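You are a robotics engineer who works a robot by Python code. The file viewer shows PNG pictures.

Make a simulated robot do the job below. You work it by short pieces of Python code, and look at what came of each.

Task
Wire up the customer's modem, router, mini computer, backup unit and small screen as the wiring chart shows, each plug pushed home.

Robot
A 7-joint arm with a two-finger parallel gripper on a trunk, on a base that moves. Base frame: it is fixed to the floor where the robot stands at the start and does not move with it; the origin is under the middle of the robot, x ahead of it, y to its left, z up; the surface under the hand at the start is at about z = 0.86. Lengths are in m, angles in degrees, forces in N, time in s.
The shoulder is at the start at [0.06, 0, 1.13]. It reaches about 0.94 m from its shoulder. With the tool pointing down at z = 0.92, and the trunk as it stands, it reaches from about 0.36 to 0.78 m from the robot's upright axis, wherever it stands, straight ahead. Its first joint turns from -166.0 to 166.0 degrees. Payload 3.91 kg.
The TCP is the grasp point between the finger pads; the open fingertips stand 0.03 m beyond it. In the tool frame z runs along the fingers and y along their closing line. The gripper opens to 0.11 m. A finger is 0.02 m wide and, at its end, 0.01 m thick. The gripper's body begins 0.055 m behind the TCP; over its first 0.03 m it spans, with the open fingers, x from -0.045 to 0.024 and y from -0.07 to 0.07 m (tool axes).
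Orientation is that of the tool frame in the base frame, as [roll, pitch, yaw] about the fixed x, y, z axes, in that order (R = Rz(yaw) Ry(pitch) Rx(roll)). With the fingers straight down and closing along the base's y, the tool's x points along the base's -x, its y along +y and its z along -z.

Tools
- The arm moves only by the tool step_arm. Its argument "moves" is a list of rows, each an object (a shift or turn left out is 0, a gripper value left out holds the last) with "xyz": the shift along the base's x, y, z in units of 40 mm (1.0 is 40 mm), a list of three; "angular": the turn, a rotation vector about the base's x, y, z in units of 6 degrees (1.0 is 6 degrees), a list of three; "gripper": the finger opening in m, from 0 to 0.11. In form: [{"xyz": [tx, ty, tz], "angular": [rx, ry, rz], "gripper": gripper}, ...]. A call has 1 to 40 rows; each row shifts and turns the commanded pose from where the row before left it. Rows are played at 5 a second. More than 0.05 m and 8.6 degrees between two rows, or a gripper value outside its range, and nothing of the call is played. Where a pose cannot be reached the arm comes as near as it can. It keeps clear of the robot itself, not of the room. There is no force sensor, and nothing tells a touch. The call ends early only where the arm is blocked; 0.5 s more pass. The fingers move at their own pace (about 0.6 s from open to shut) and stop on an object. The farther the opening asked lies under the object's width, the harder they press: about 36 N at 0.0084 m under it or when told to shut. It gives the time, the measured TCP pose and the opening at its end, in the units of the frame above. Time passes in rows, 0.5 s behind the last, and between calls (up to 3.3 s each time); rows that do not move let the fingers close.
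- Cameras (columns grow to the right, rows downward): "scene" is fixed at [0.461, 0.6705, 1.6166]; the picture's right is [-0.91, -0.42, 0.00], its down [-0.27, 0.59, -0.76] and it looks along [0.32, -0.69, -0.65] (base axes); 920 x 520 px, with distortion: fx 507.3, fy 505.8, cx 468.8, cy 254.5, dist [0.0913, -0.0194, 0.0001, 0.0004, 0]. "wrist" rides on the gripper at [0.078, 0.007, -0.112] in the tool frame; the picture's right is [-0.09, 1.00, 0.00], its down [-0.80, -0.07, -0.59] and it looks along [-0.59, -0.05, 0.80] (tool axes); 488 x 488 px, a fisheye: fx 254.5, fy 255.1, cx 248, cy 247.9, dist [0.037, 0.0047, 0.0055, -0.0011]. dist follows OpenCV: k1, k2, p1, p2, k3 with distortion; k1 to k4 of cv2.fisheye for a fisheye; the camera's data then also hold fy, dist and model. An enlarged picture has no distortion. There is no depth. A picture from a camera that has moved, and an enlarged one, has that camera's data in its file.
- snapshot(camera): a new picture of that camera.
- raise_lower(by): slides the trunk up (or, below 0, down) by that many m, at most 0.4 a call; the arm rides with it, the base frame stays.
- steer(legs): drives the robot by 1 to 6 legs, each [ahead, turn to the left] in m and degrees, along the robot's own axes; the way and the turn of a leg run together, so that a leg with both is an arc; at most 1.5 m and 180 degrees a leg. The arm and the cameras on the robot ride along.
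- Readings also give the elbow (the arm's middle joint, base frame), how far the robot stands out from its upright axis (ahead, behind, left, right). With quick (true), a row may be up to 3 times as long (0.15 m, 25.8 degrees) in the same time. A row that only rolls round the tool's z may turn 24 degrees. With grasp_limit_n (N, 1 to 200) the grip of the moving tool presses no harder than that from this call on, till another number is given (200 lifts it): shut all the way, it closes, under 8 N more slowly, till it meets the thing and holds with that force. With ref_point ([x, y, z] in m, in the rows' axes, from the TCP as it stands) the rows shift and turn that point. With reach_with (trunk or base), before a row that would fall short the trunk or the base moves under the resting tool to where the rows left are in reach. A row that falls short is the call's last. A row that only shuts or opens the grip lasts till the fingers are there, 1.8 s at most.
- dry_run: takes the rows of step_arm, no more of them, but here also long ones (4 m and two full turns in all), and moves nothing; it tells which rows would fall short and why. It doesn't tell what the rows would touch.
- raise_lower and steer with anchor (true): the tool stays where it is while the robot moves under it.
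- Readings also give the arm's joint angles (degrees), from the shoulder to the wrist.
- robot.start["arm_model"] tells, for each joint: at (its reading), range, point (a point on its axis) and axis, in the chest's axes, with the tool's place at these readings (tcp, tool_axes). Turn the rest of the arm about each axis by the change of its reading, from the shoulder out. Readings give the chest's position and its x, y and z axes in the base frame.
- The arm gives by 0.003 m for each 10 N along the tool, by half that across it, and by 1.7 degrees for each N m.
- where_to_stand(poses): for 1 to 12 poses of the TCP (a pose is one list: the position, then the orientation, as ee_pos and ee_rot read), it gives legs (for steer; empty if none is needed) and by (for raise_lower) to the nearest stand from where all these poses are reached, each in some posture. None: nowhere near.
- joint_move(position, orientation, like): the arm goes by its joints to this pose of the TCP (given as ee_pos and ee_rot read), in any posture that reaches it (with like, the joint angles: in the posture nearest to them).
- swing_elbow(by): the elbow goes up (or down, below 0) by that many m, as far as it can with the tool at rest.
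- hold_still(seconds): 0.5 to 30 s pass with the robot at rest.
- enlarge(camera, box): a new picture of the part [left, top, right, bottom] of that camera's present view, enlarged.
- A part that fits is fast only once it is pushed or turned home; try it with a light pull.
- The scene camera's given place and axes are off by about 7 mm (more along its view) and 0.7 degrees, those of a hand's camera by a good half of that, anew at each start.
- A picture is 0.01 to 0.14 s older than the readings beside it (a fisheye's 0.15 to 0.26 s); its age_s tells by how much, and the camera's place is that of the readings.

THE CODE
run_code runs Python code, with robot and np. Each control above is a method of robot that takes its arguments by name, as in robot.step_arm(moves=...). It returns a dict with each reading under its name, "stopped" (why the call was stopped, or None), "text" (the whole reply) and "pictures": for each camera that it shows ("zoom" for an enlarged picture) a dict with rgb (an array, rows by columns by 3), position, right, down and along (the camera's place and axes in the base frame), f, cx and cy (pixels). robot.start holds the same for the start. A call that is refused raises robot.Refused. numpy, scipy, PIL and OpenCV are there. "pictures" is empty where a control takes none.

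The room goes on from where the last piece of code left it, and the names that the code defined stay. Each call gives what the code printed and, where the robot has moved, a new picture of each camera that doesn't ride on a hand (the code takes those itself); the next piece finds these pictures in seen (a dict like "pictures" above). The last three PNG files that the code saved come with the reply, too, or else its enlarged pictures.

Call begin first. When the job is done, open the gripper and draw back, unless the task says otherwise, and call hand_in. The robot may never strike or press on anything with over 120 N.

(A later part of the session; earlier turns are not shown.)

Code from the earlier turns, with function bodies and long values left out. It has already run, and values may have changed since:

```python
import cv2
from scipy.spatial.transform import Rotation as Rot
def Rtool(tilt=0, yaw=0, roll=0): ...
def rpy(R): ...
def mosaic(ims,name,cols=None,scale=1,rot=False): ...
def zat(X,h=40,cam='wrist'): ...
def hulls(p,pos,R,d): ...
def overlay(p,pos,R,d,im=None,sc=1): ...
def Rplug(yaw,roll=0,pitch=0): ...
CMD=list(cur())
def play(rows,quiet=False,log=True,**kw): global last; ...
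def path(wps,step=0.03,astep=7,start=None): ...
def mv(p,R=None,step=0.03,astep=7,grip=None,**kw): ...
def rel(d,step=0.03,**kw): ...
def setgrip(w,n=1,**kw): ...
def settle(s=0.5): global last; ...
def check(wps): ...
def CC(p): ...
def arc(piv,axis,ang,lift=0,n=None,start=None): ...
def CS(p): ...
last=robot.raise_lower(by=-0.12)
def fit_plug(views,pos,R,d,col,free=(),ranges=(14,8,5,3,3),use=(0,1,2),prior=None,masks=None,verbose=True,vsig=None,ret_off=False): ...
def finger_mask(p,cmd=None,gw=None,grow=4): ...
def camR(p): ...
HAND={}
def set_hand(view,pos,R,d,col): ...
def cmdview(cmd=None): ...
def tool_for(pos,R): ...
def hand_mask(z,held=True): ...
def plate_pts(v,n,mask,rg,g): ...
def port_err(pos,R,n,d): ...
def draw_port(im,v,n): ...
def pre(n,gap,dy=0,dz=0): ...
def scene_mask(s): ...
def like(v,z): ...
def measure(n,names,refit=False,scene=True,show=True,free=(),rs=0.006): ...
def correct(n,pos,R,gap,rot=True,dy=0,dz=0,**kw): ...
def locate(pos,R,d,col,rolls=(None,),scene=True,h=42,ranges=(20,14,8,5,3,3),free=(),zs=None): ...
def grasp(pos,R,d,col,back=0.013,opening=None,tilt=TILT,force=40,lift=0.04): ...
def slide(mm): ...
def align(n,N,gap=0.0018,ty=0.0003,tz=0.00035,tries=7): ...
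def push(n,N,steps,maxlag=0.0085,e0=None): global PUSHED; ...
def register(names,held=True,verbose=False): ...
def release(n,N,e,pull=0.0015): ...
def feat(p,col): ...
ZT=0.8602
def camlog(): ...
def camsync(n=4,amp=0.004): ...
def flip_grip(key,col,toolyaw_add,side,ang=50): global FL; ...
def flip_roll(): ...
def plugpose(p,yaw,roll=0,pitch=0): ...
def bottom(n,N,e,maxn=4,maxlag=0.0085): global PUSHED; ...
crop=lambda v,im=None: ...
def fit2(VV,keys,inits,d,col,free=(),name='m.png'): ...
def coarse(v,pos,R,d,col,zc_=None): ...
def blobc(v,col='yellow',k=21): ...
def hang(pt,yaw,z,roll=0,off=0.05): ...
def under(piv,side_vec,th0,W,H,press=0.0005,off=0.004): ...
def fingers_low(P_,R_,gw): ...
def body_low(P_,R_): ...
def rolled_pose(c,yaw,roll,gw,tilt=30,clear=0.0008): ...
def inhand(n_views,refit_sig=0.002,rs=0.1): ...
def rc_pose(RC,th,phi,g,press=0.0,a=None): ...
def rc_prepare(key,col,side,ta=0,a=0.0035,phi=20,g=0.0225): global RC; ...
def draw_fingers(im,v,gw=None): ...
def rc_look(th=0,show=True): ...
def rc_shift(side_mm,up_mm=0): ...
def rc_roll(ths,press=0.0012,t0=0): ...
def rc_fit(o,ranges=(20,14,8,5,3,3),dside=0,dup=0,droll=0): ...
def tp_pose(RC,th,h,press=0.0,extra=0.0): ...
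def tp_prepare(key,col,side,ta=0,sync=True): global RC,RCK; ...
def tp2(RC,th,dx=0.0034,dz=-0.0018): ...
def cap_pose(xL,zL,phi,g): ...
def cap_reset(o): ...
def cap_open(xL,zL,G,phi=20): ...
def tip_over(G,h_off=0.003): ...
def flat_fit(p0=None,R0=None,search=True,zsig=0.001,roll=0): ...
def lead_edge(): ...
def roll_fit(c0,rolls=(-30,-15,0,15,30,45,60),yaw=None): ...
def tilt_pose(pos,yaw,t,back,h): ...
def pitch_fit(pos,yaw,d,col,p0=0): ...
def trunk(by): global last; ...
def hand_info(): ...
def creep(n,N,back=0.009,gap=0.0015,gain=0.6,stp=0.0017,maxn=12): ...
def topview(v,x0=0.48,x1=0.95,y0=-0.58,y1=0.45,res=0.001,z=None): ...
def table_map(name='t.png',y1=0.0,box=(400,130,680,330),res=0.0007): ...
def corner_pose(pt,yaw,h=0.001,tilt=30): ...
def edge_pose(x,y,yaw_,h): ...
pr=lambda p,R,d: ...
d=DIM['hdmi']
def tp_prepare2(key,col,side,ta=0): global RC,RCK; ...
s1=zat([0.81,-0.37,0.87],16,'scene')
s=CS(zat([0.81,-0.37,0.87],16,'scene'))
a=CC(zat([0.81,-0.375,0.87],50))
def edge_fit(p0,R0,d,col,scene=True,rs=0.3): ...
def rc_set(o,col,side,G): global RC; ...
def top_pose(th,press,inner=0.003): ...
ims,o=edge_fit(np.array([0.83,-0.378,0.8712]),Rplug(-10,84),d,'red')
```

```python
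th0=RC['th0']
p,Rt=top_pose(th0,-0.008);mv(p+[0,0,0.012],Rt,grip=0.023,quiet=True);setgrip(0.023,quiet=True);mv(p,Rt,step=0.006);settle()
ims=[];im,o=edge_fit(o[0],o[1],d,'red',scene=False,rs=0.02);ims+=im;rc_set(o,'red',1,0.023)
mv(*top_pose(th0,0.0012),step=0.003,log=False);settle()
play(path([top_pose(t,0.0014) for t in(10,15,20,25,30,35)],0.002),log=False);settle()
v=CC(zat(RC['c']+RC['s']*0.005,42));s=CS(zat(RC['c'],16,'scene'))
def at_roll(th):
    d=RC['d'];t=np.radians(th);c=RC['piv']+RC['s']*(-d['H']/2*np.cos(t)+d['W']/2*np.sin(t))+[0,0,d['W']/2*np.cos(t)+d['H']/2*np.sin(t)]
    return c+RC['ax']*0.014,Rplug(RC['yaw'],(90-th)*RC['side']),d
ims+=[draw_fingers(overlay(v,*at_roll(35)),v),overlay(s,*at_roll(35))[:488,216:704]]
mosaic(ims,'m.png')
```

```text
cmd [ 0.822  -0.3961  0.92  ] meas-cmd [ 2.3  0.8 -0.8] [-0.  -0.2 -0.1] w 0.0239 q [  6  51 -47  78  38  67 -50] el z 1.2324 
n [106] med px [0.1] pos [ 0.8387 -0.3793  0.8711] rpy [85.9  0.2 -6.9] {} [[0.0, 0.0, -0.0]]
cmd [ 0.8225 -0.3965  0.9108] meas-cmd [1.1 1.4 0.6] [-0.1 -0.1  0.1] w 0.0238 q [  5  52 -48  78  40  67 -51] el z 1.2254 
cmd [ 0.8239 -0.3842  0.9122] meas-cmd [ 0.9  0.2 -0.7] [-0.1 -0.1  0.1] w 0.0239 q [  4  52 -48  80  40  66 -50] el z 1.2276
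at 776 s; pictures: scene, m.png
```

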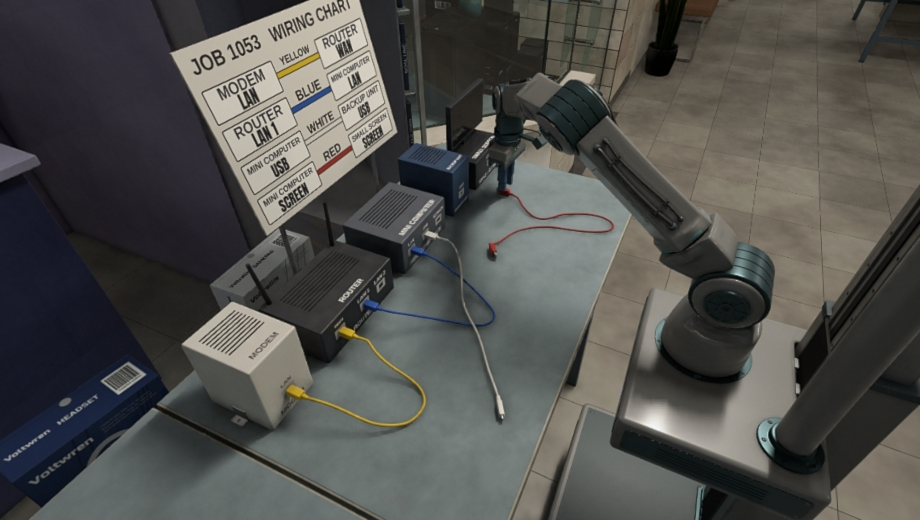

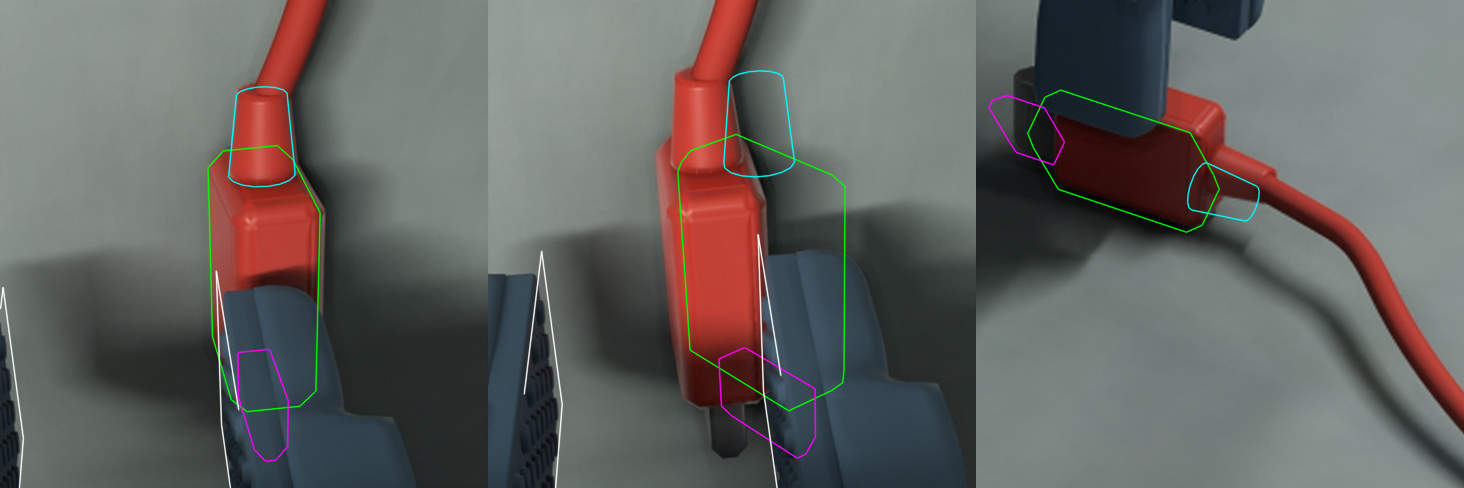

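```python
rel([0,0,0.012],step=0.006,quiet=True)
c=RC['c'];mv([c[0],c[1],0.925],Rtool(0,RC['yaw']),grip=0.023,quiet=True);settle();camsync()
ims,o=edge_fit(o[0],o[1],d,'red')
yaw=rpy(o[1])[2];ax=Rplug(yaw)[:,0];c=o[0]-ax*0.014;top=c+o[1][:,1]*np.sign(o[1][2,1])*0.008
g=np.array([top[0],top[1],ZT+0.0152+0.03])
mv(g,Rtool(0,yaw),step=0.006);settle()
setgrip(0,grasp_limit_n=12,log=False);settle()
rel([0,0,0.006],step=0.006,log=False,quiet=True);settle()
def held_fit(p0,R0,d,col,axis=1,psig=0.003):
    v=CC(zat(p0-R0[:,0]*0.012,42));s=CS(zat(p0-R0[:,0]*0.012,18,'scene'));ty=CMD[1][:,1]
    pr=lambda p,R,d:np.r_[Rot.from_matrix(R@R0.T).as_rotvec()/0.1,(p-p0)/psig,R[:,0]@ty/0.005,R[:,axis]@ty/0.005]
    o=fit_plug([v,s],p0,R0,d,col,prior=pr,masks=[finger_mask(v,grow=1),scene_mask(s)],vsig=[.02,.5],ranges=(16,12,8,5,3,3))
    set_hand(v,*o,col);print('plug centre in tool',np.round(CMD[1].T@(o[0]-o[1][:,0]*0.014-CMD[0])*1e3,1))
    return [draw_fingers(overlay(v,*o),v),overlay(s,o[0]+fit_plug.off[1],*o[1:])[:488,216:704]],o
im,o=held_fit(np.array([top[0],top[1],0.8707+0.006])+ax*0.014,Rplug(yaw,90),d,'red')
mosaic(ims+im,'m.png',2)
```

```text
camsync mm [ 0.32 -0.34  0.15] sd [0.42 0.51 0.76] deg [-0.02 -0.07  0.06]
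n [193, 123] med px [0.9, 0.38] pos [ 0.8384 -0.3792  0.8709] rpy [87.6 -0.3 -5.9] {} [[-0.0, 0.0, -0.0], [0.6, -0.2, 0.5]]
cmd [ 0.8245 -0.3774  0.9054] meas-cmd [1.1 1.2 0.3] [-0.  -0.1  0.1] w 0.0239 q [  3  51 -47  81  39  65 -50] el z 1.2309 
cmd [ 0.8245 -0.3774  0.9054] meas-cmd [0.6 0.9 0. ] [-0.  -0.1  0.1] w 0.0105 q [  3  51 -47  81  39  65 -50] el z 1.2309 
n [117, 107] med px [0.56, 0.47] pos [ 0.8383 -0.379   0.8767] rpy [90.  -0.2 -5.9] {} [[-0.0, 0.0, -0.0], [0.9, -0.1, 0.5]]
plug centre in tool [ 0.1 -0.2 34.7]
at 787 s; pictures: scene, m.png
```

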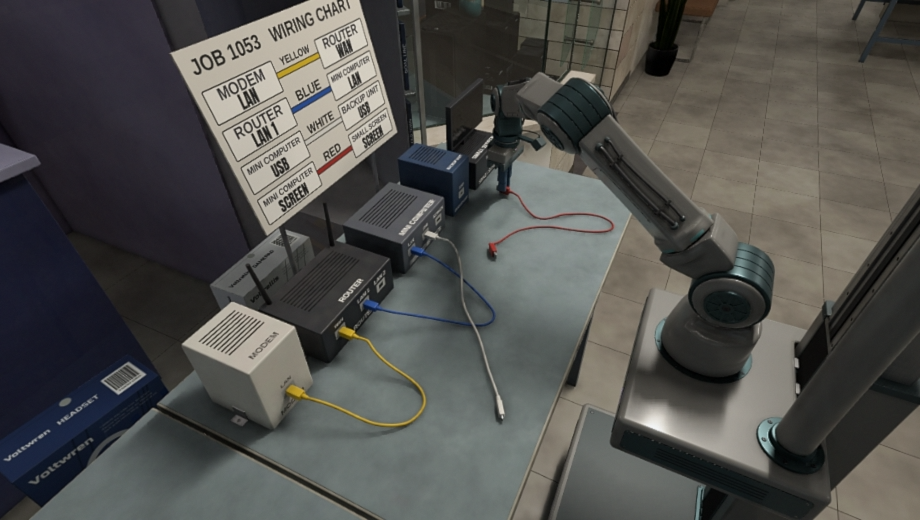

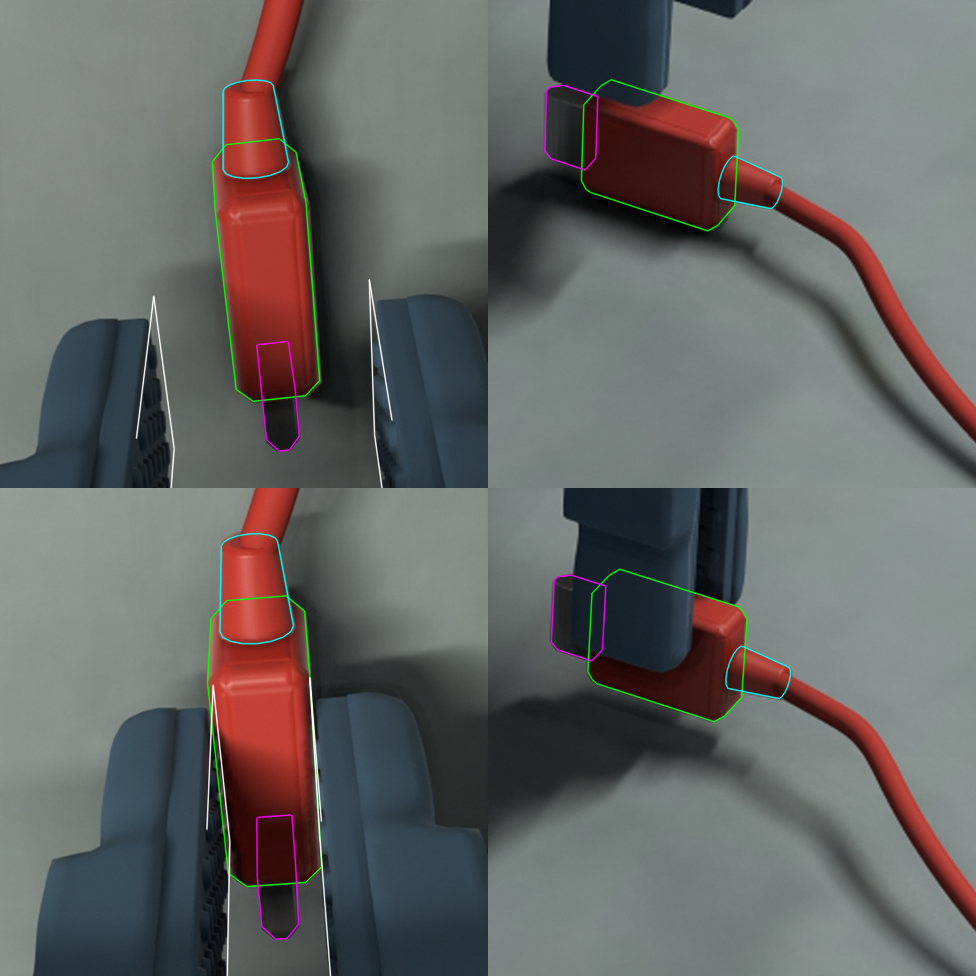

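```python
def u_pose(xU,zU,phi,g):
    Rt=Rot.from_rotvec(-RC['ax']*RC['side']*phi,degrees=True).as_matrix()@Rtool(0,RC['yaw']+RC['ta'])
    u=Rt[:,1]*np.sign(Rt[:,1]@RC['s'])
    return RC['piv']+RC['s']*xU+[0,0,zU]+u*g/2-Rt[:,2]*0.03,Rt
def Eof(th,b):
    t=np.radians(th);H=RC['d']['H'];return b*np.sin(t)-H*np.cos(t),b*np.cos(t)+H*np.sin(t)
def shot(th):
    c=at_roll(th)[0]-RC['ax']*0.014;v=CC(zat(c,42));s=CS(zat(c,16,'scene'))
    return [draw_fingers(overlay(v,*at_roll(th)),v),overlay(s,*at_roll(th))[:488,216:704]]
def grip_roll(front,yaw,side,col,ang=52,lift=0.0006):
    d=HAND['d'];pos=np.array([front[0],front[1],ZT+d['W']/2]);g,Rg=plugpose(pos,yaw,90)
    rc_set((pos,Rplug(yaw,90),d),col,side,0)
    RC['b']=(g+Rg[:,2]*0.03)[2]-ZT
    wps=arc(RC['piv'],-side*RC['ax'],ang,lift,start=(g+[0,0,0.0005],Rg))
    print('b',RC['b'],'body',body_low(*wps[-1]),'finger',fingers_low(*wps[-1],d['H']));assert body_low(*wps[-1])>0.007
    check([(g,Rg)]+wps)
    mv(g+[0,0,0.006],Rg,step=0.015,astep=5,quiet=True);mv(g+[0,0,0.0005],step=0.004,quiet=True,log=False)
    play(path(wps),log=False);settle()
grip_roll((0.825,-0.41),0,1,'red')
ims=shot(52)
setgrip(0,grasp_limit_n=5,log=False,quiet=True);g=0.0143;setgrip(g,log=False);settle()
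b=RC['b'];x,z=Eof(52,b)
w=[u_pose(x-0.0008,z+0.0012,44,g),u_pose(x-0.0004,z+0.0005,36,g),u_pose(x,z,28,g),u_pose(*Eof(55,b),20,g)]
play(path(w,0.004,4),log=False);settle()
ims+=shot(55)
mosaic(ims,'m.png',2)
```

```text
b 0.015211163009108852 body 0.00989152911304203 finger 0.002246129618919901
every row is in reach
cmd [ 0.8112 -0.3718  0.8931] meas-cmd [1.3 1.4 1.8] [-0.1 -0.1  0.2] w 0.0105 q [-30  70 -72 102  27  27 -32] el z 1.1337 
cmd [ 0.8112 -0.3718  0.8931] meas-cmd [1.6 1.6 2.1] [-0.3  0.   0.2] w 0.0145 q [-30  70 -72 102  27  27 -32] el z 1.1327 
cmd [ 0.811  -0.3814  0.9035] meas-cmd [2.3 1.8 3.6] [-0.3  0.1  0.2] w 0.0146 q [-10  51 -56  92  32  46 -50] el z 1.2351
at 797 s; pictures: scene, m.png
```

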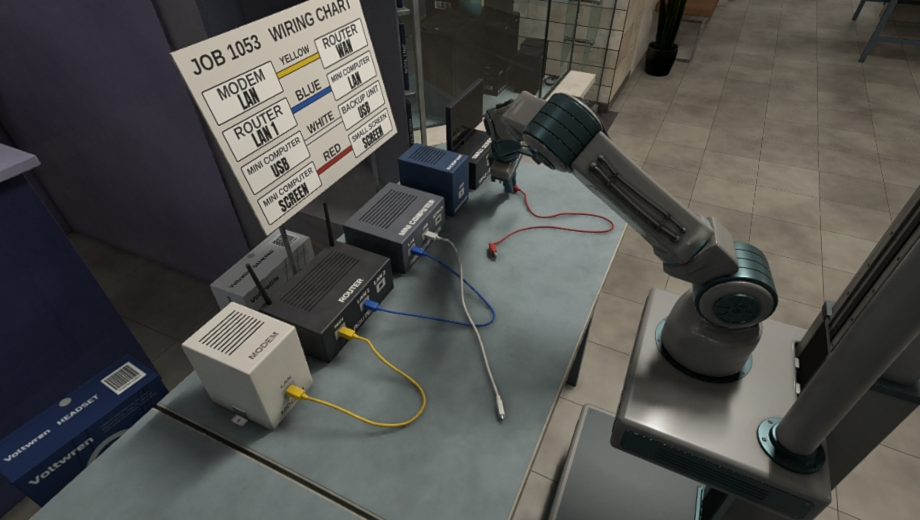

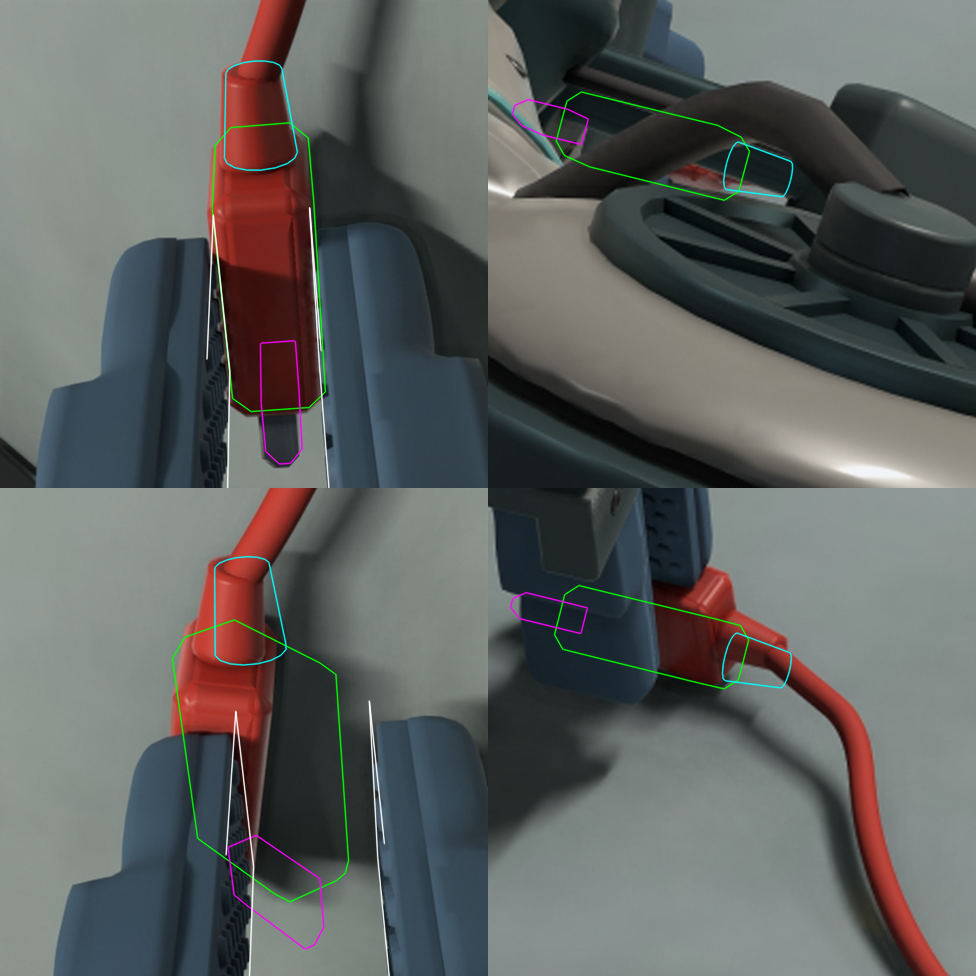

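```python
def search_fit(c0,yaw0,ths,span=0.010,dyaws=(-12,-6,0,6,12),scene=True,along=(-0.004,0,0.004)):
    d=RC['d'];col=RC['col'];v=CC(zat(c0,46));V=[v];mk=[finger_mask(v,grow=3)];sg=[.05]
    if scene: s=CS(zat(c0,18,'scene'));V.append(s);mk.append(finger_mask(s,grow=6)|scene_mask(s));sg.append(.8)
    Ms=[]
    for w_,m_ in zip(V,mk):
        f=feat(w_,col)[0];thr=(np.percentile(f,30)+np.percentile(f,98.5))/2;Ms.append(((f>thr)&(m_==0))[::4,::4])
    best=None
    for th in ths:
      t=np.radians(th)
      for dy in dyaws:
        R0=Rplug(yaw0+dy,(90-th)*RC['side'])
        for ds in np.arange(-span,span+1e-6,0.0015):
          for da in along:
            c=c0+RC['s']*ds+RC['ax']*da;c[2]=ZT+(d['W']*abs(np.cos(t))+d['H']*abs(np.sin(t)))/2;p0=c+R0[:,0]*0.014;sc=0
            for w_,m_,M in zip(V,mk,Ms):
                m=np.zeros(M.shape,np.uint8);Hs=hulls(w_,p0,R0,d)
                for k in(0,2): cv2.fillConvexPoly(m,np.round(Hs[k][0][Hs[k][1]]/4).astype(np.int32),1)
                m=(m>0)&(m_[::4,::4]==0);sc+=(m&M).sum()-1.0*(m&~M).sum()
            if best is None or sc>best[0]: best=(sc,p0,R0)
    _,p0,R0=best
    pr=lambda p,R_,d:np.array([R_[2,0]/0.02,(p[2]-ZT-(d['W']*abs(R_[2,1])+d['H']*abs(R_[2,2]))/2)/0.0006])
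    o=fit_plug(V,p0,R0,d,col,masks=mk,vsig=sg,ranges=(14,10,8,5,3,3),prior=pr)
    ims=[draw_fingers(overlay(v,*o),v)]
    if scene: ims.append(overlay(s,o[0]+fit_plug.off[1],*o[1:])[:488,216:704])
    return ims,o
def state(o):
    """pivot, roll angle and finger edges in the plug's cross-section"""
    pos,R,d=o;side=RC['side'];yaw=rpy(R)[2];th=90-rpy(R)[0]*side;t=np.radians(th)
    ax=Rplug(yaw)[:,0];s=Rplug(yaw)[:,1]*side;c=pos-R[:,0]*0.014
    piv=c-s*(-d['H']/2*np.cos(t)+d['W']/2*np.sin(t));piv[2]=ZT
    RC.update(yaw=yaw,ax=ax,s=s,piv=piv,c=c,c2=c,th=th)
    u=CMD[1][:,1]*np.sign(CMD[1][:,1]@s);gw=last['gripper_width'];out=[]
    for sg in(-1,1):
        e=CMD[0]+CMD[1][:,2]*0.03+sg*u*gw/2-piv;out.append(np.round(np.array([e@s,e[2],e@ax])*1e3,1))
    print('th %.1f yaw %.1f K'%(th,yaw),np.round(np.array(Eof(th,d['W']))*1e3,1),'U',out[0],'L',out[1],'dz',round((last['ee_pos'][2]-CMD[0][2])*1e3,1))
import time;t0=time.time()
ims,o=search_fit(RC['c'].copy(),0,(5,15,25,35));state(o);print(time.time()-t0)
mosaic(ims,'m.png')
```

```text
n [86, 22] med px [0.68, 0.75] pos [ 0.8241 -0.4077  0.8719] rpy [ 73.3   0.4 -13.3] {} [[0.0, 0.0, -0.0], [-0.1, -0.4, 0.5]]
th 16.7 yaw -13.3 K [-4.3 23.2] U [ 3.8 17.6 -0.9] L [17.2 12.6 -4. ] dz 3.6
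11.246721267700195
at 797 s; pictures: m.png
```

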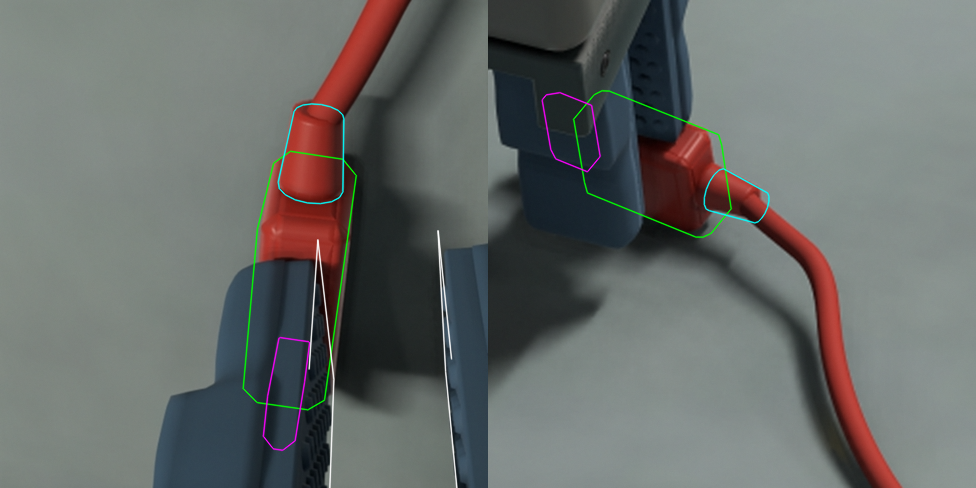

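```python
rel([0,0,0.010],step=0.003,quiet=True,log=False);rel([0,0,0.015],step=0.01,quiet=True,log=False)
c=RC['c'];mv([c[0],c[1]-0.005,0.93],Rtool(0,-12),grip=0.04,astep=5);settle();camsync(n=6)
ims,o=edge_fit(o[0]+[0,-0.003,0],Rplug(-12,88),d,'red');state(o)
mosaic(ims,'m.png')
```

```text
cmd [ 0.8105 -0.4095  0.93  ] meas-cmd [ 1.1  1.6 -0.3] [ 0.3  0.3 -0. ] w 0.0404 q [  6  51 -49  78  39  69 -47] el z 1.2341 
camsync mm [0.48 0.69 0.57] sd [0.48 0.29 0.45] deg [0.23 0.09 0.01]
n [194, 119] med px [0.52, 0.33] pos [ 0.8262 -0.4095  0.8716] rpy [ 77.1  -0.2 -11.3] {} [[-0.0, 0.0, -0.0], [0.4, -0.2, 0.4]]
th 12.9 yaw -11.3 K [-5.8 22.9] U [-25.3  40.3  -1.4] L [15.1 40.4 -0.9] dz -0.9
at 808 s; pictures: scene, m.png
```

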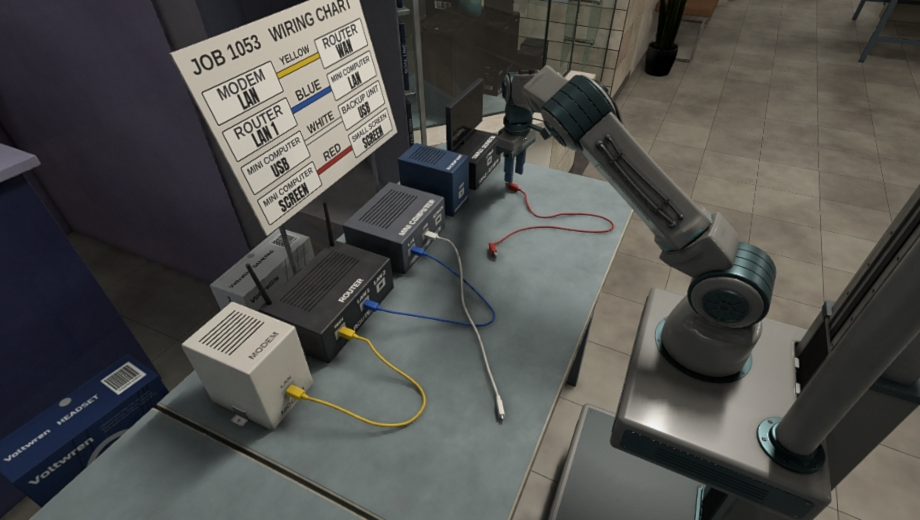

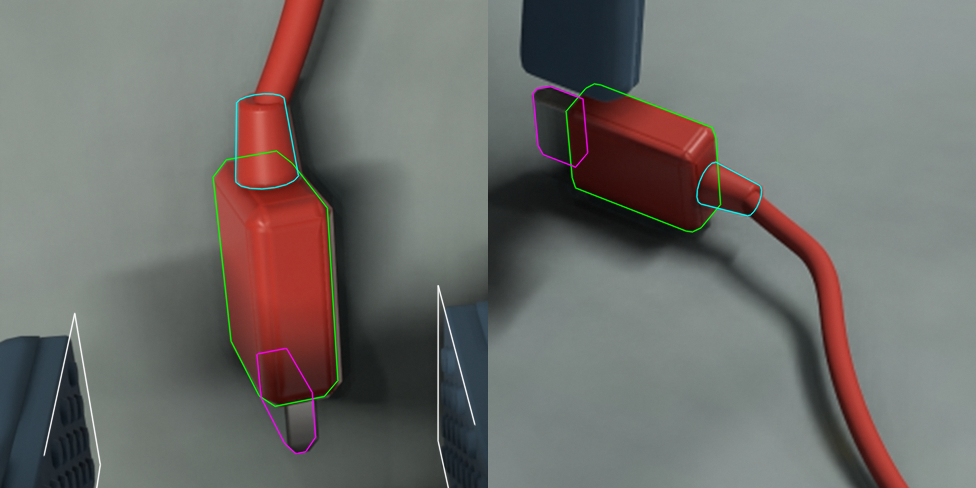

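```python
RC['G']=0.0235
def kpose(th,phi,press,inner=0.0028):
    x,z=Eof(th,RC['d']['W']);f=np.radians(phi)
    return cap_pose(x-inner*np.cos(f),z+inner*np.sin(f)-press,-phi,RC['G'])[:2]
th0=RC['th']
p,Rt=kpose(th0,th0,-0.005);mv(p+[0,0,0.01],Rt,grip=0.023,quiet=True,astep=4);setgrip(0.023,quiet=True);mv(p,Rt,step=0.005);settle()
ims,o=edge_fit(o[0],o[1],d,'red',scene=False,rs=0.02);state(o);th0=RC['th']
mv(*kpose(th0,th0,0.0019),step=0.002,log=False);settle()
play(path([kpose(t,f,0.0021) for t,f in((th0+4,th0+3),(24,19),(30,18),(35,14),(40,9),(45,4))],0.002,3),log=False);settle()
ims+=shot(45)
mosaic(ims,'m.png')
```

```text
cmd [ 0.8104 -0.417   0.9206] meas-cmd [ 0.6  0.2 -1.3] [-0.1 -0.2 -0.3] w 0.023 q [ -1  53 -55  83  35  58 -44] el z 1.2298 
n [99] med px [0.42] pos [ 0.8275 -0.4096  0.8716] rpy [ 77.    0.3 -11.3] {} [[0.0, 0.0, -0.0]]
th 13.0 yaw -11.3 K [-5.8 22.9] U [-31.4  33.7  -1.3] L [-9.  28.6 -1.3] dz -1.2
cmd [ 0.8117 -0.417   0.9137] meas-cmd [-0.2  0.7  3.1] [ 0.  -0.3 -0.3] w 0.0229 q [ -1  53 -54  82  35  58 -44] el z 1.2247 
cmd [ 0.8133 -0.4091  0.9115] meas-cmd [1.  0.6 1.7] [ 0.2 -0.  -0. ] w 0.0232 q [  4  52 -50  80  38  64 -46] el z 1.2271
at 816 s; pictures: scene, m.png
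```

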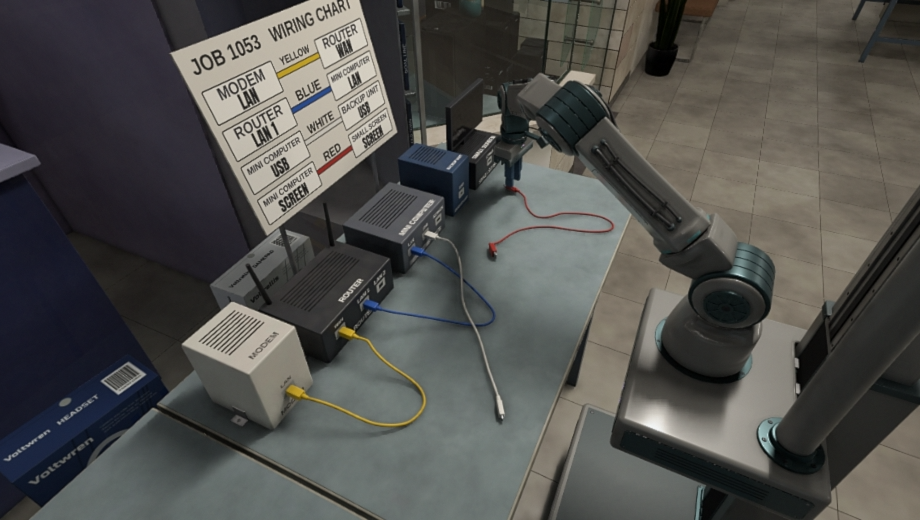

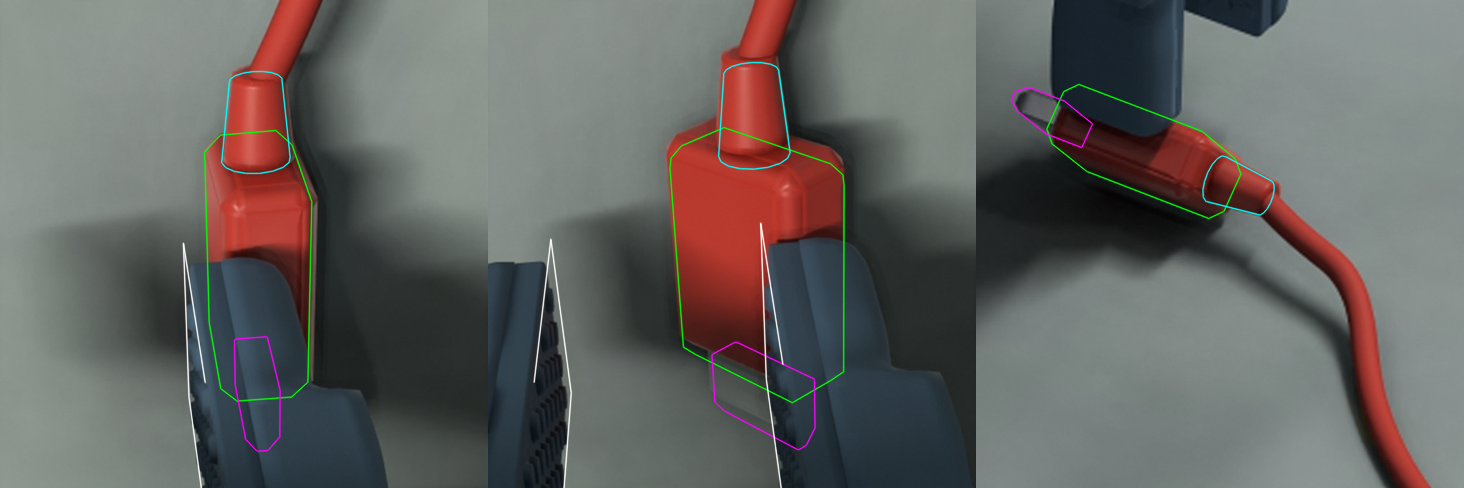

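```python
play(path([kpose(t,f,pp,inn) for t,f,pp,inn in((51,0,0.0016,0.0028),(58,0,0.0012,0.003),(65,0,0.001,0.0032),(72,0,0.0008,0.0035),(80,0,0.0004,0.004),(88,0,0.0,0.0045))],0.002,3),log=False);settle()
ims=shot(88)
c0=at_roll(88)[0]-RC['ax']*0.014
im,o=search_fit(c0,RC['yaw'],(70,80,90),span=0.006,dyaws=(-6,0,6),along=(-0.002,0.001));state(o)
mosaic(ims+im,'m.png',2)
```

```text
cmd [ 0.8152 -0.3997  0.9017] meas-cmd [-0.2  0.5 -0.9] [-0.4 -0.2  0.1] w 0.023 q [  5  52 -48  80  40  65 -48] el z 1.2291 
n [181, 93] med px [0.56, 0.42] pos [ 0.8305 -0.3976  0.8654] rpy [-0.   0.  -9.4] {} [[0.0, 0.0, -0.0], [-0.7, -0.8, 0.7]]
th 90.0 yaw -9.4 K [21.  10.8] U [-5.6 11.5 -1.2] L [17.5 11.5 -0.4] dz -0.8
at 819 s; pictures: scene, m.png
```

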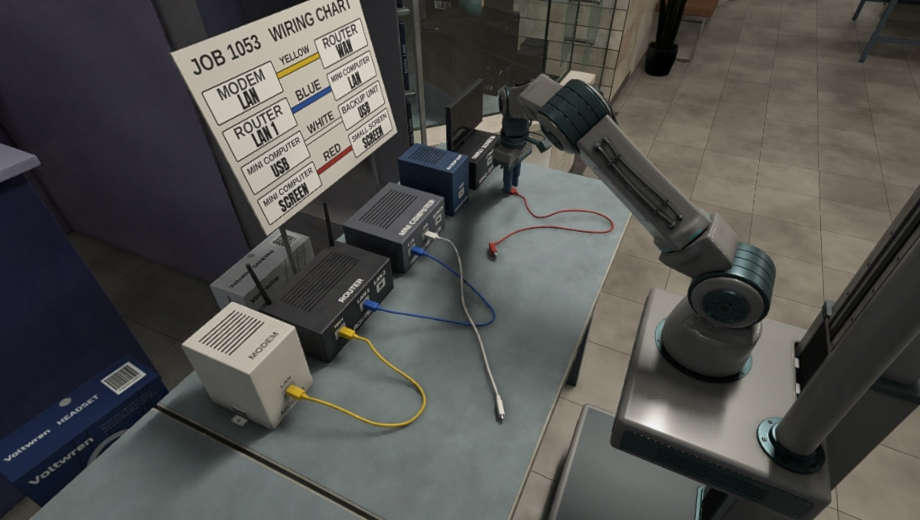

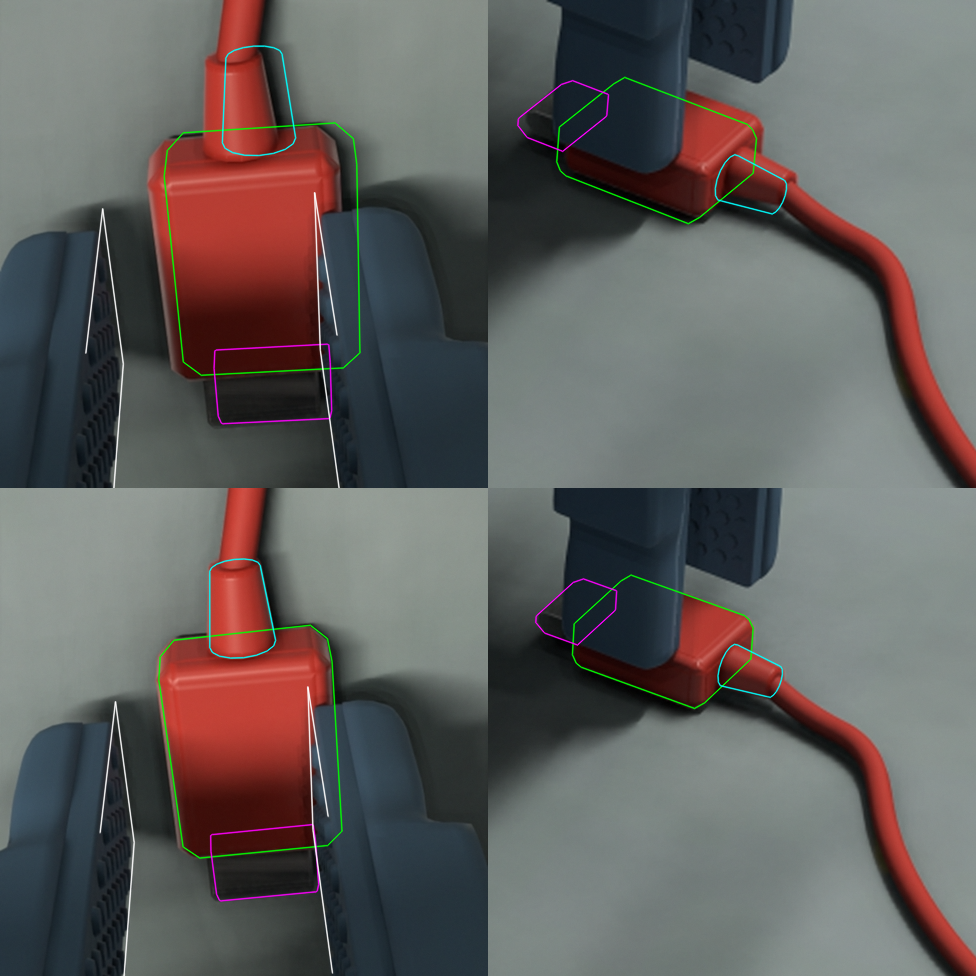

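```python
cap_reset(o)
mv(*cap_pose(0.0165,0.0140,0,RC['G'])[:2],step=0.002,log=False);settle(1.0)
im,o2=search_fit(RC['c2'].copy(),RC['yaw'],(75,83,90),span=0.003,dyaws=(-4,0,4),along=(0,))
mosaic(im,'m.png',2)
```

```text
cmd [ 0.8158 -0.401   0.9042] meas-cmd [ 0.3  1.5 -1.1] [-0.2 -0.1  0. ] w 0.0231 q [  6  52 -47  80  40  65 -49] el z 1.2259 
n [185, 98] med px [0.81, 0.38] pos [ 0.8308 -0.3987  0.8656] rpy [ -1.1   3.1 -11. ] {} [[0.0, 0.0, -0.0], [-0.5, -0.6, 0.5]]
at 821 s; pictures: scene, m.png
```

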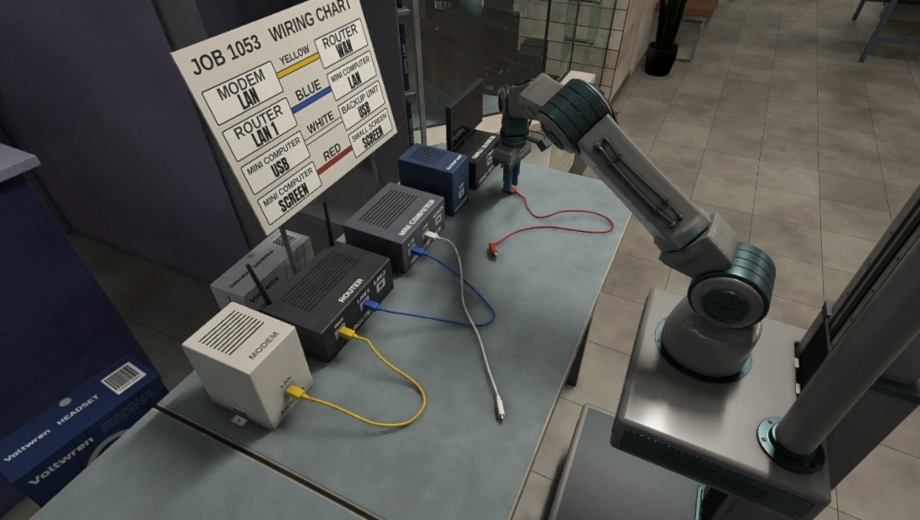

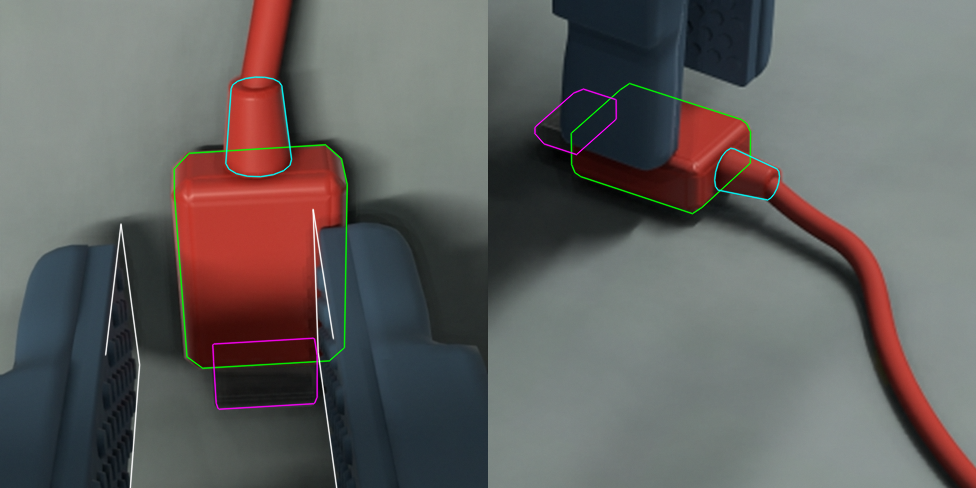

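```python
mv(*cap_pose(0.012,0.0145,0,RC['G'])[:2],step=0.002,log=False,quiet=True)
mv(*cap_pose(0.012,0.0175,0,RC['G'])[:2],step=0.002,log=False);settle(1.0)
def free_fit(o,h=46,scene=True,ranges=(20,14,10,8,5,3,3)):
    pos,R,d=o;c0=pos-R[:,0]*0.014;col=RC['col']
    v=CC(zat(c0,h));V=[v];mk=[finger_mask(v,grow=3)];sg=[.05]
    if scene: s=CS(zat(c0,18,'scene'));V.append(s);mk.append(finger_mask(s,grow=6)|scene_mask(s));sg.append(.6)
    def pr(p,R_,d):
        low=min((p-R_[:,0]*a)[2] for a in(0,d['L']))-(d['W']*abs(R_[2,1])+d['H']*abs(R_[2,2]))/2-ZT
        return np.array([R_[2,0]/0.15,low/0.0005])
    o=fit_plug(V,pos,R,d,col,masks=mk,vsig=sg,ranges=ranges,prior=pr)
    ims=[draw_fingers(overlay(v,*o),v)]
    if scene: ims.append(overlay(s,o[0]+fit_plug.off[1],*o[1:])[:488,216:704])
    return ims,o
im,o2=free_fit(o2)
mosaic(im,'m.png',2)
```

```text
cmd [ 0.815  -0.4055  0.9077] meas-cmd [-0.  -0.3 -0.8] [-0.2 -0.1 -0.1] w 0.0231 q [  6  52 -47  79  39  66 -49] el z 1.2296 
n [162, 96] med px [0.43, 0.65] pos [ 0.8304 -0.3996  0.8677] rpy [ 12.2   5.3 -13.5] {} [[0.0, 0.0, -0.0], [-0.0, -0.4, 0.5]]
at 824 s; pictures: scene, m.png
```

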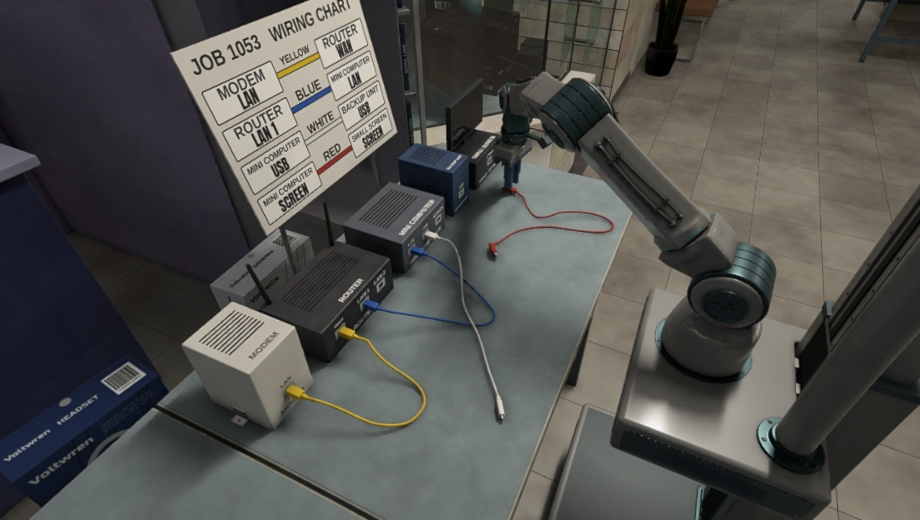

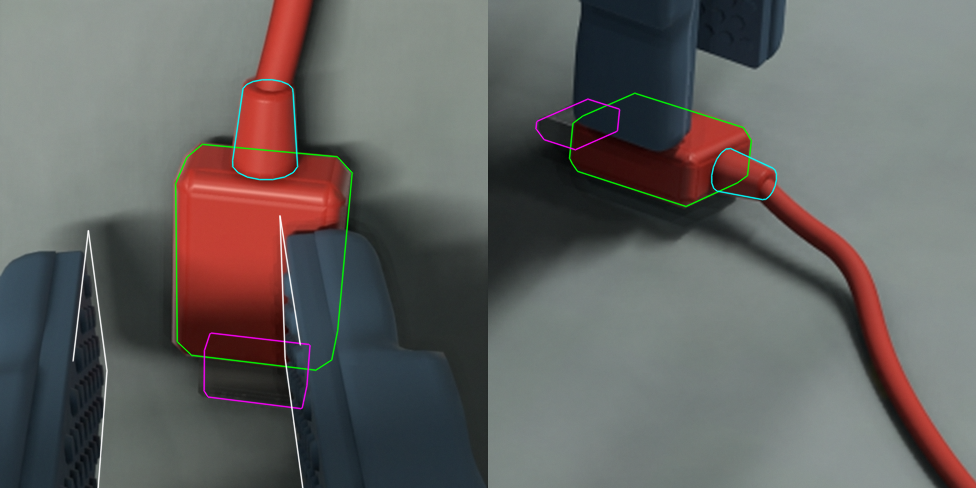

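```python
RC['G']=0.023
mv(*cap_pose(0.0125,0.0115,0,RC['G'])[:2],step=0.002,log=False);settle()
ims,o=free_fit((np.array([0.8305,-0.398,0.8656]),Rplug(-10.5,0),d));cap_reset(o);print(lead_edge())
w=[cap_pose(x,z,ph,RC['G'])[:2] for x,z,ph in ((0.0135,0.0120,4),(0.015,0.0122,10),(0.0165,0.0122,16))]
play(path(w,0.002,astep=3),log=False);settle()
im,o=free_fit(o);ims+=im;cap_reset(o);print(lead_edge())
mosaic(ims,'m.png',2)
```

```text
cmd [ 0.8151 -0.4047  0.9017] meas-cmd [1.3 1.7 0.1] [-0.2 -0.1 -0.1] w 0.0228 q [  6  53 -48  79  40  66 -50] el z 1.2239 
n [170, 106] med px [0.47, 0.71] pos [ 0.8308 -0.3994  0.8657] rpy [  0.8   0.9 -12.9] {} [[0.0, 0.0, -0.0], [-0.1, -0.3, 0.5]]
(np.float64(0.013256029558307106), np.float64(0.011499999999999733))
cmd [ 0.8142 -0.4092  0.8981] meas-cmd [-1.1  0.8 -0.8] [-0.2 -0.1  0.1] w 0.0233 q [ 16  54 -41  73  47  77 -51] el z 1.2123 
n [190, 87] med px [0.49, 0.45] pos [ 0.8318 -0.3992  0.866 ] rpy [  1.1   1.  -13.6] {} [[0.0, 0.0, 0.0], [-0.6, -0.3, 0.1]]
(np.float64(0.01589040733509883), np.float64(0.0122000000000001))
at 828 s; pictures: scene, m.png
```

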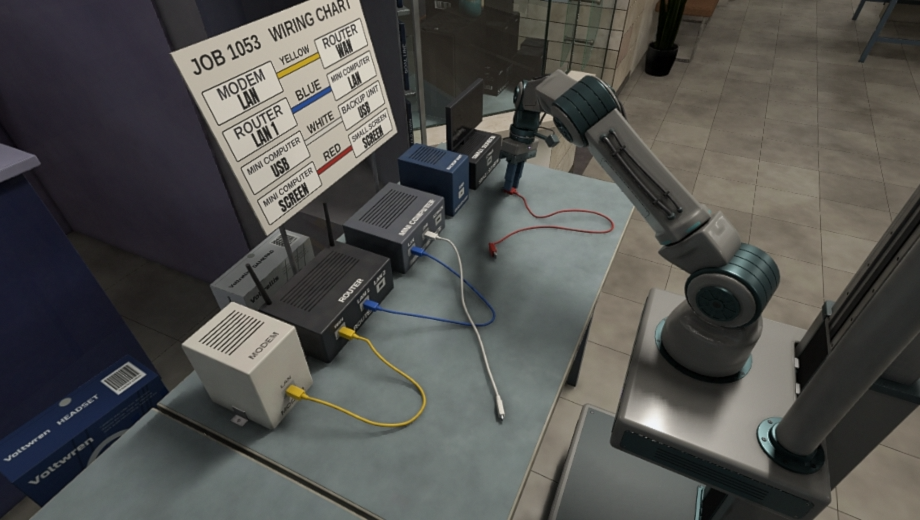

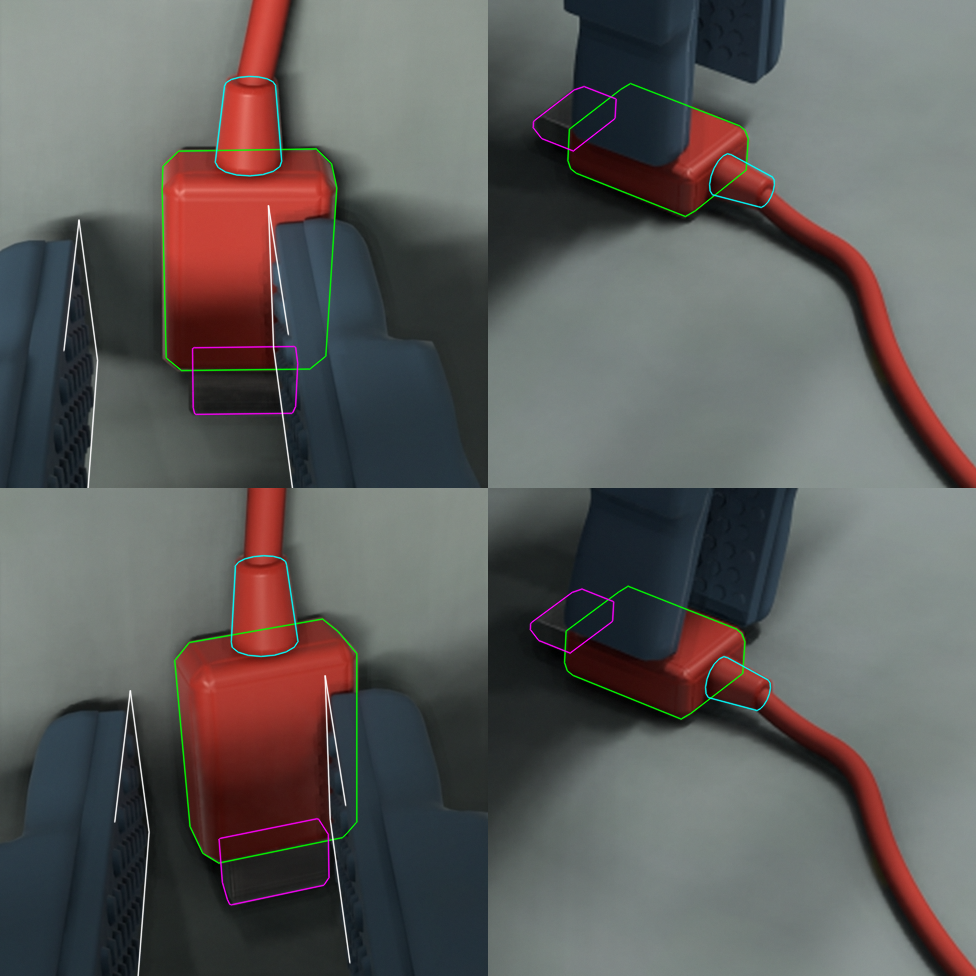

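```python
def pop_fit(o,rolls=(0,10,20,30)):
    best=None
    im,o2=search_fit(RC['c2'].copy(),RC['yaw'],[90-r for r in rolls],span=0.003,dyaws=(-3,0,3),along=(0,),scene=False)
    return free_fit(o2,ranges=(14,10,8,5,3,3))
ims=[]
for xl in (0.0185,0.0197,0.0207,0.0217):
    mv(*cap_pose(xl,0.0128,16,RC['G'])[:2],step=0.002,log=False,quiet=True);settle()
    im,o2=pop_fit(o);ims=im
    if rpy(o2[1])[0]>9: break
print(xl,lead_edge())
mosaic(ims,'m.png',2)
```

```text
n [196] med px [0.5] pos [ 0.8331 -0.399   0.8656] rpy [ -0.5  -0.6 -14. ] {} [[-0.0, -0.0, -0.0]]
n [196, 83] med px [0.63, 0.62] pos [ 0.8327 -0.399   0.866 ] rpy [  0.6   0.5 -13.7] {} [[0.0, 0.0, 0.0], [-0.9, -0.3, -0.0]]
n [198] med px [0.56] pos [ 0.8324 -0.3992  0.8652] rpy [ -0.3   1.  -13.9] {} [[-0.0, -0.0, -0.0]]
n [195, 80] med px [0.5, 0.47] pos [ 0.832  -0.3992  0.8658] rpy [ -0.5   2.3 -13.7] {} [[0.0, 0.0, 0.0], [-0.2, -0.2, 0.1]]
n [197] med px [0.5] pos [ 0.8327 -0.3982  0.8652] rpy [ -0.4   0.9 -13.8] {} [[-0.0, -0.0, -0.0]]
n [196, 72] med px [0.6, 0.44] pos [ 0.8321 -0.3981  0.8661] rpy [  0.5   2.3 -13.3] {} [[0.0, 0.0, 0.0], [-0.5, -0.4, 0.3]]
n [189] med px [1.14] pos [ 0.8323 -0.4003  0.869 ] rpy [ 24.5  -0.3 -15.8] {} [[-0.0, 0.0, -0.0]]
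n [202, 34] med px [0.63, 0.99] pos [ 0.832  -0.3991  0.8706] rpy [ 30.8  -0.7 -13.1] {} [[0.0, 0.0, -0.0], [-0.1, -0.2, 0.2]]
0.0217 (np.float64(0.021700000000000025), np.float64(0.012800000000000034))
at 832 s; pictures: scene, m.png
```

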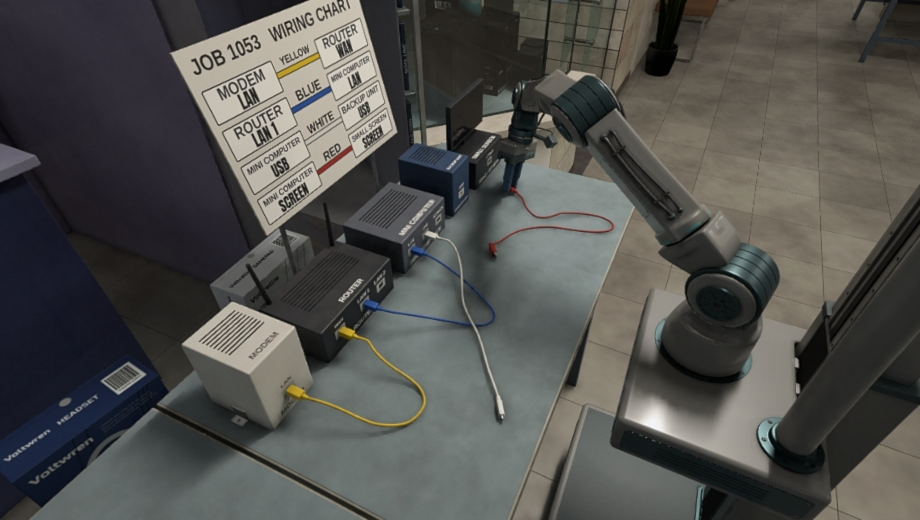

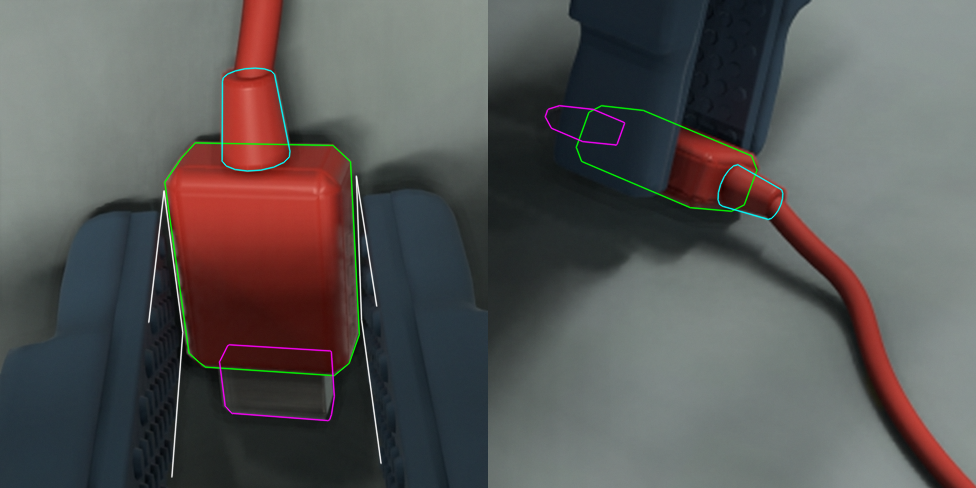

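```python
rel(CMD[1][:,2]*0.0015,step=0.0015,log=False,quiet=True)
setgrip(0,grasp_limit_n=12,log=False);settle()
ims,o3=pop_fit(o2)
if last['gripper_width']>0.0208:
    setgrip(0,grasp_limit_n=40,log=False);settle()
    im,o3=pop_fit(o2);ims+=im
mosaic(ims,'m.png',2)
```

```text
cmd [ 0.8163 -0.4033  0.8972] meas-cmd [-0.2  0.9 -0.2] [-0.2 -0.1 -0.1] w 0.0211 q [ 16  54 -41  74  47  77 -50] el z 1.2149 
n [152] med px [0.54] pos [ 0.8331 -0.3991  0.8689] rpy [ 22.3  -0.6 -13.6] {} [[-0.0, -0.0, -0.0]]
n [151, 39] med px [0.54, 1.14] pos [ 0.833  -0.3991  0.8693] rpy [ 22.3  -0.4 -13.5] {} [[0.0, 0.0, -0.0], [-0.1, -0.1, 0.0]]
at 834 s; pictures: scene, m.png
```

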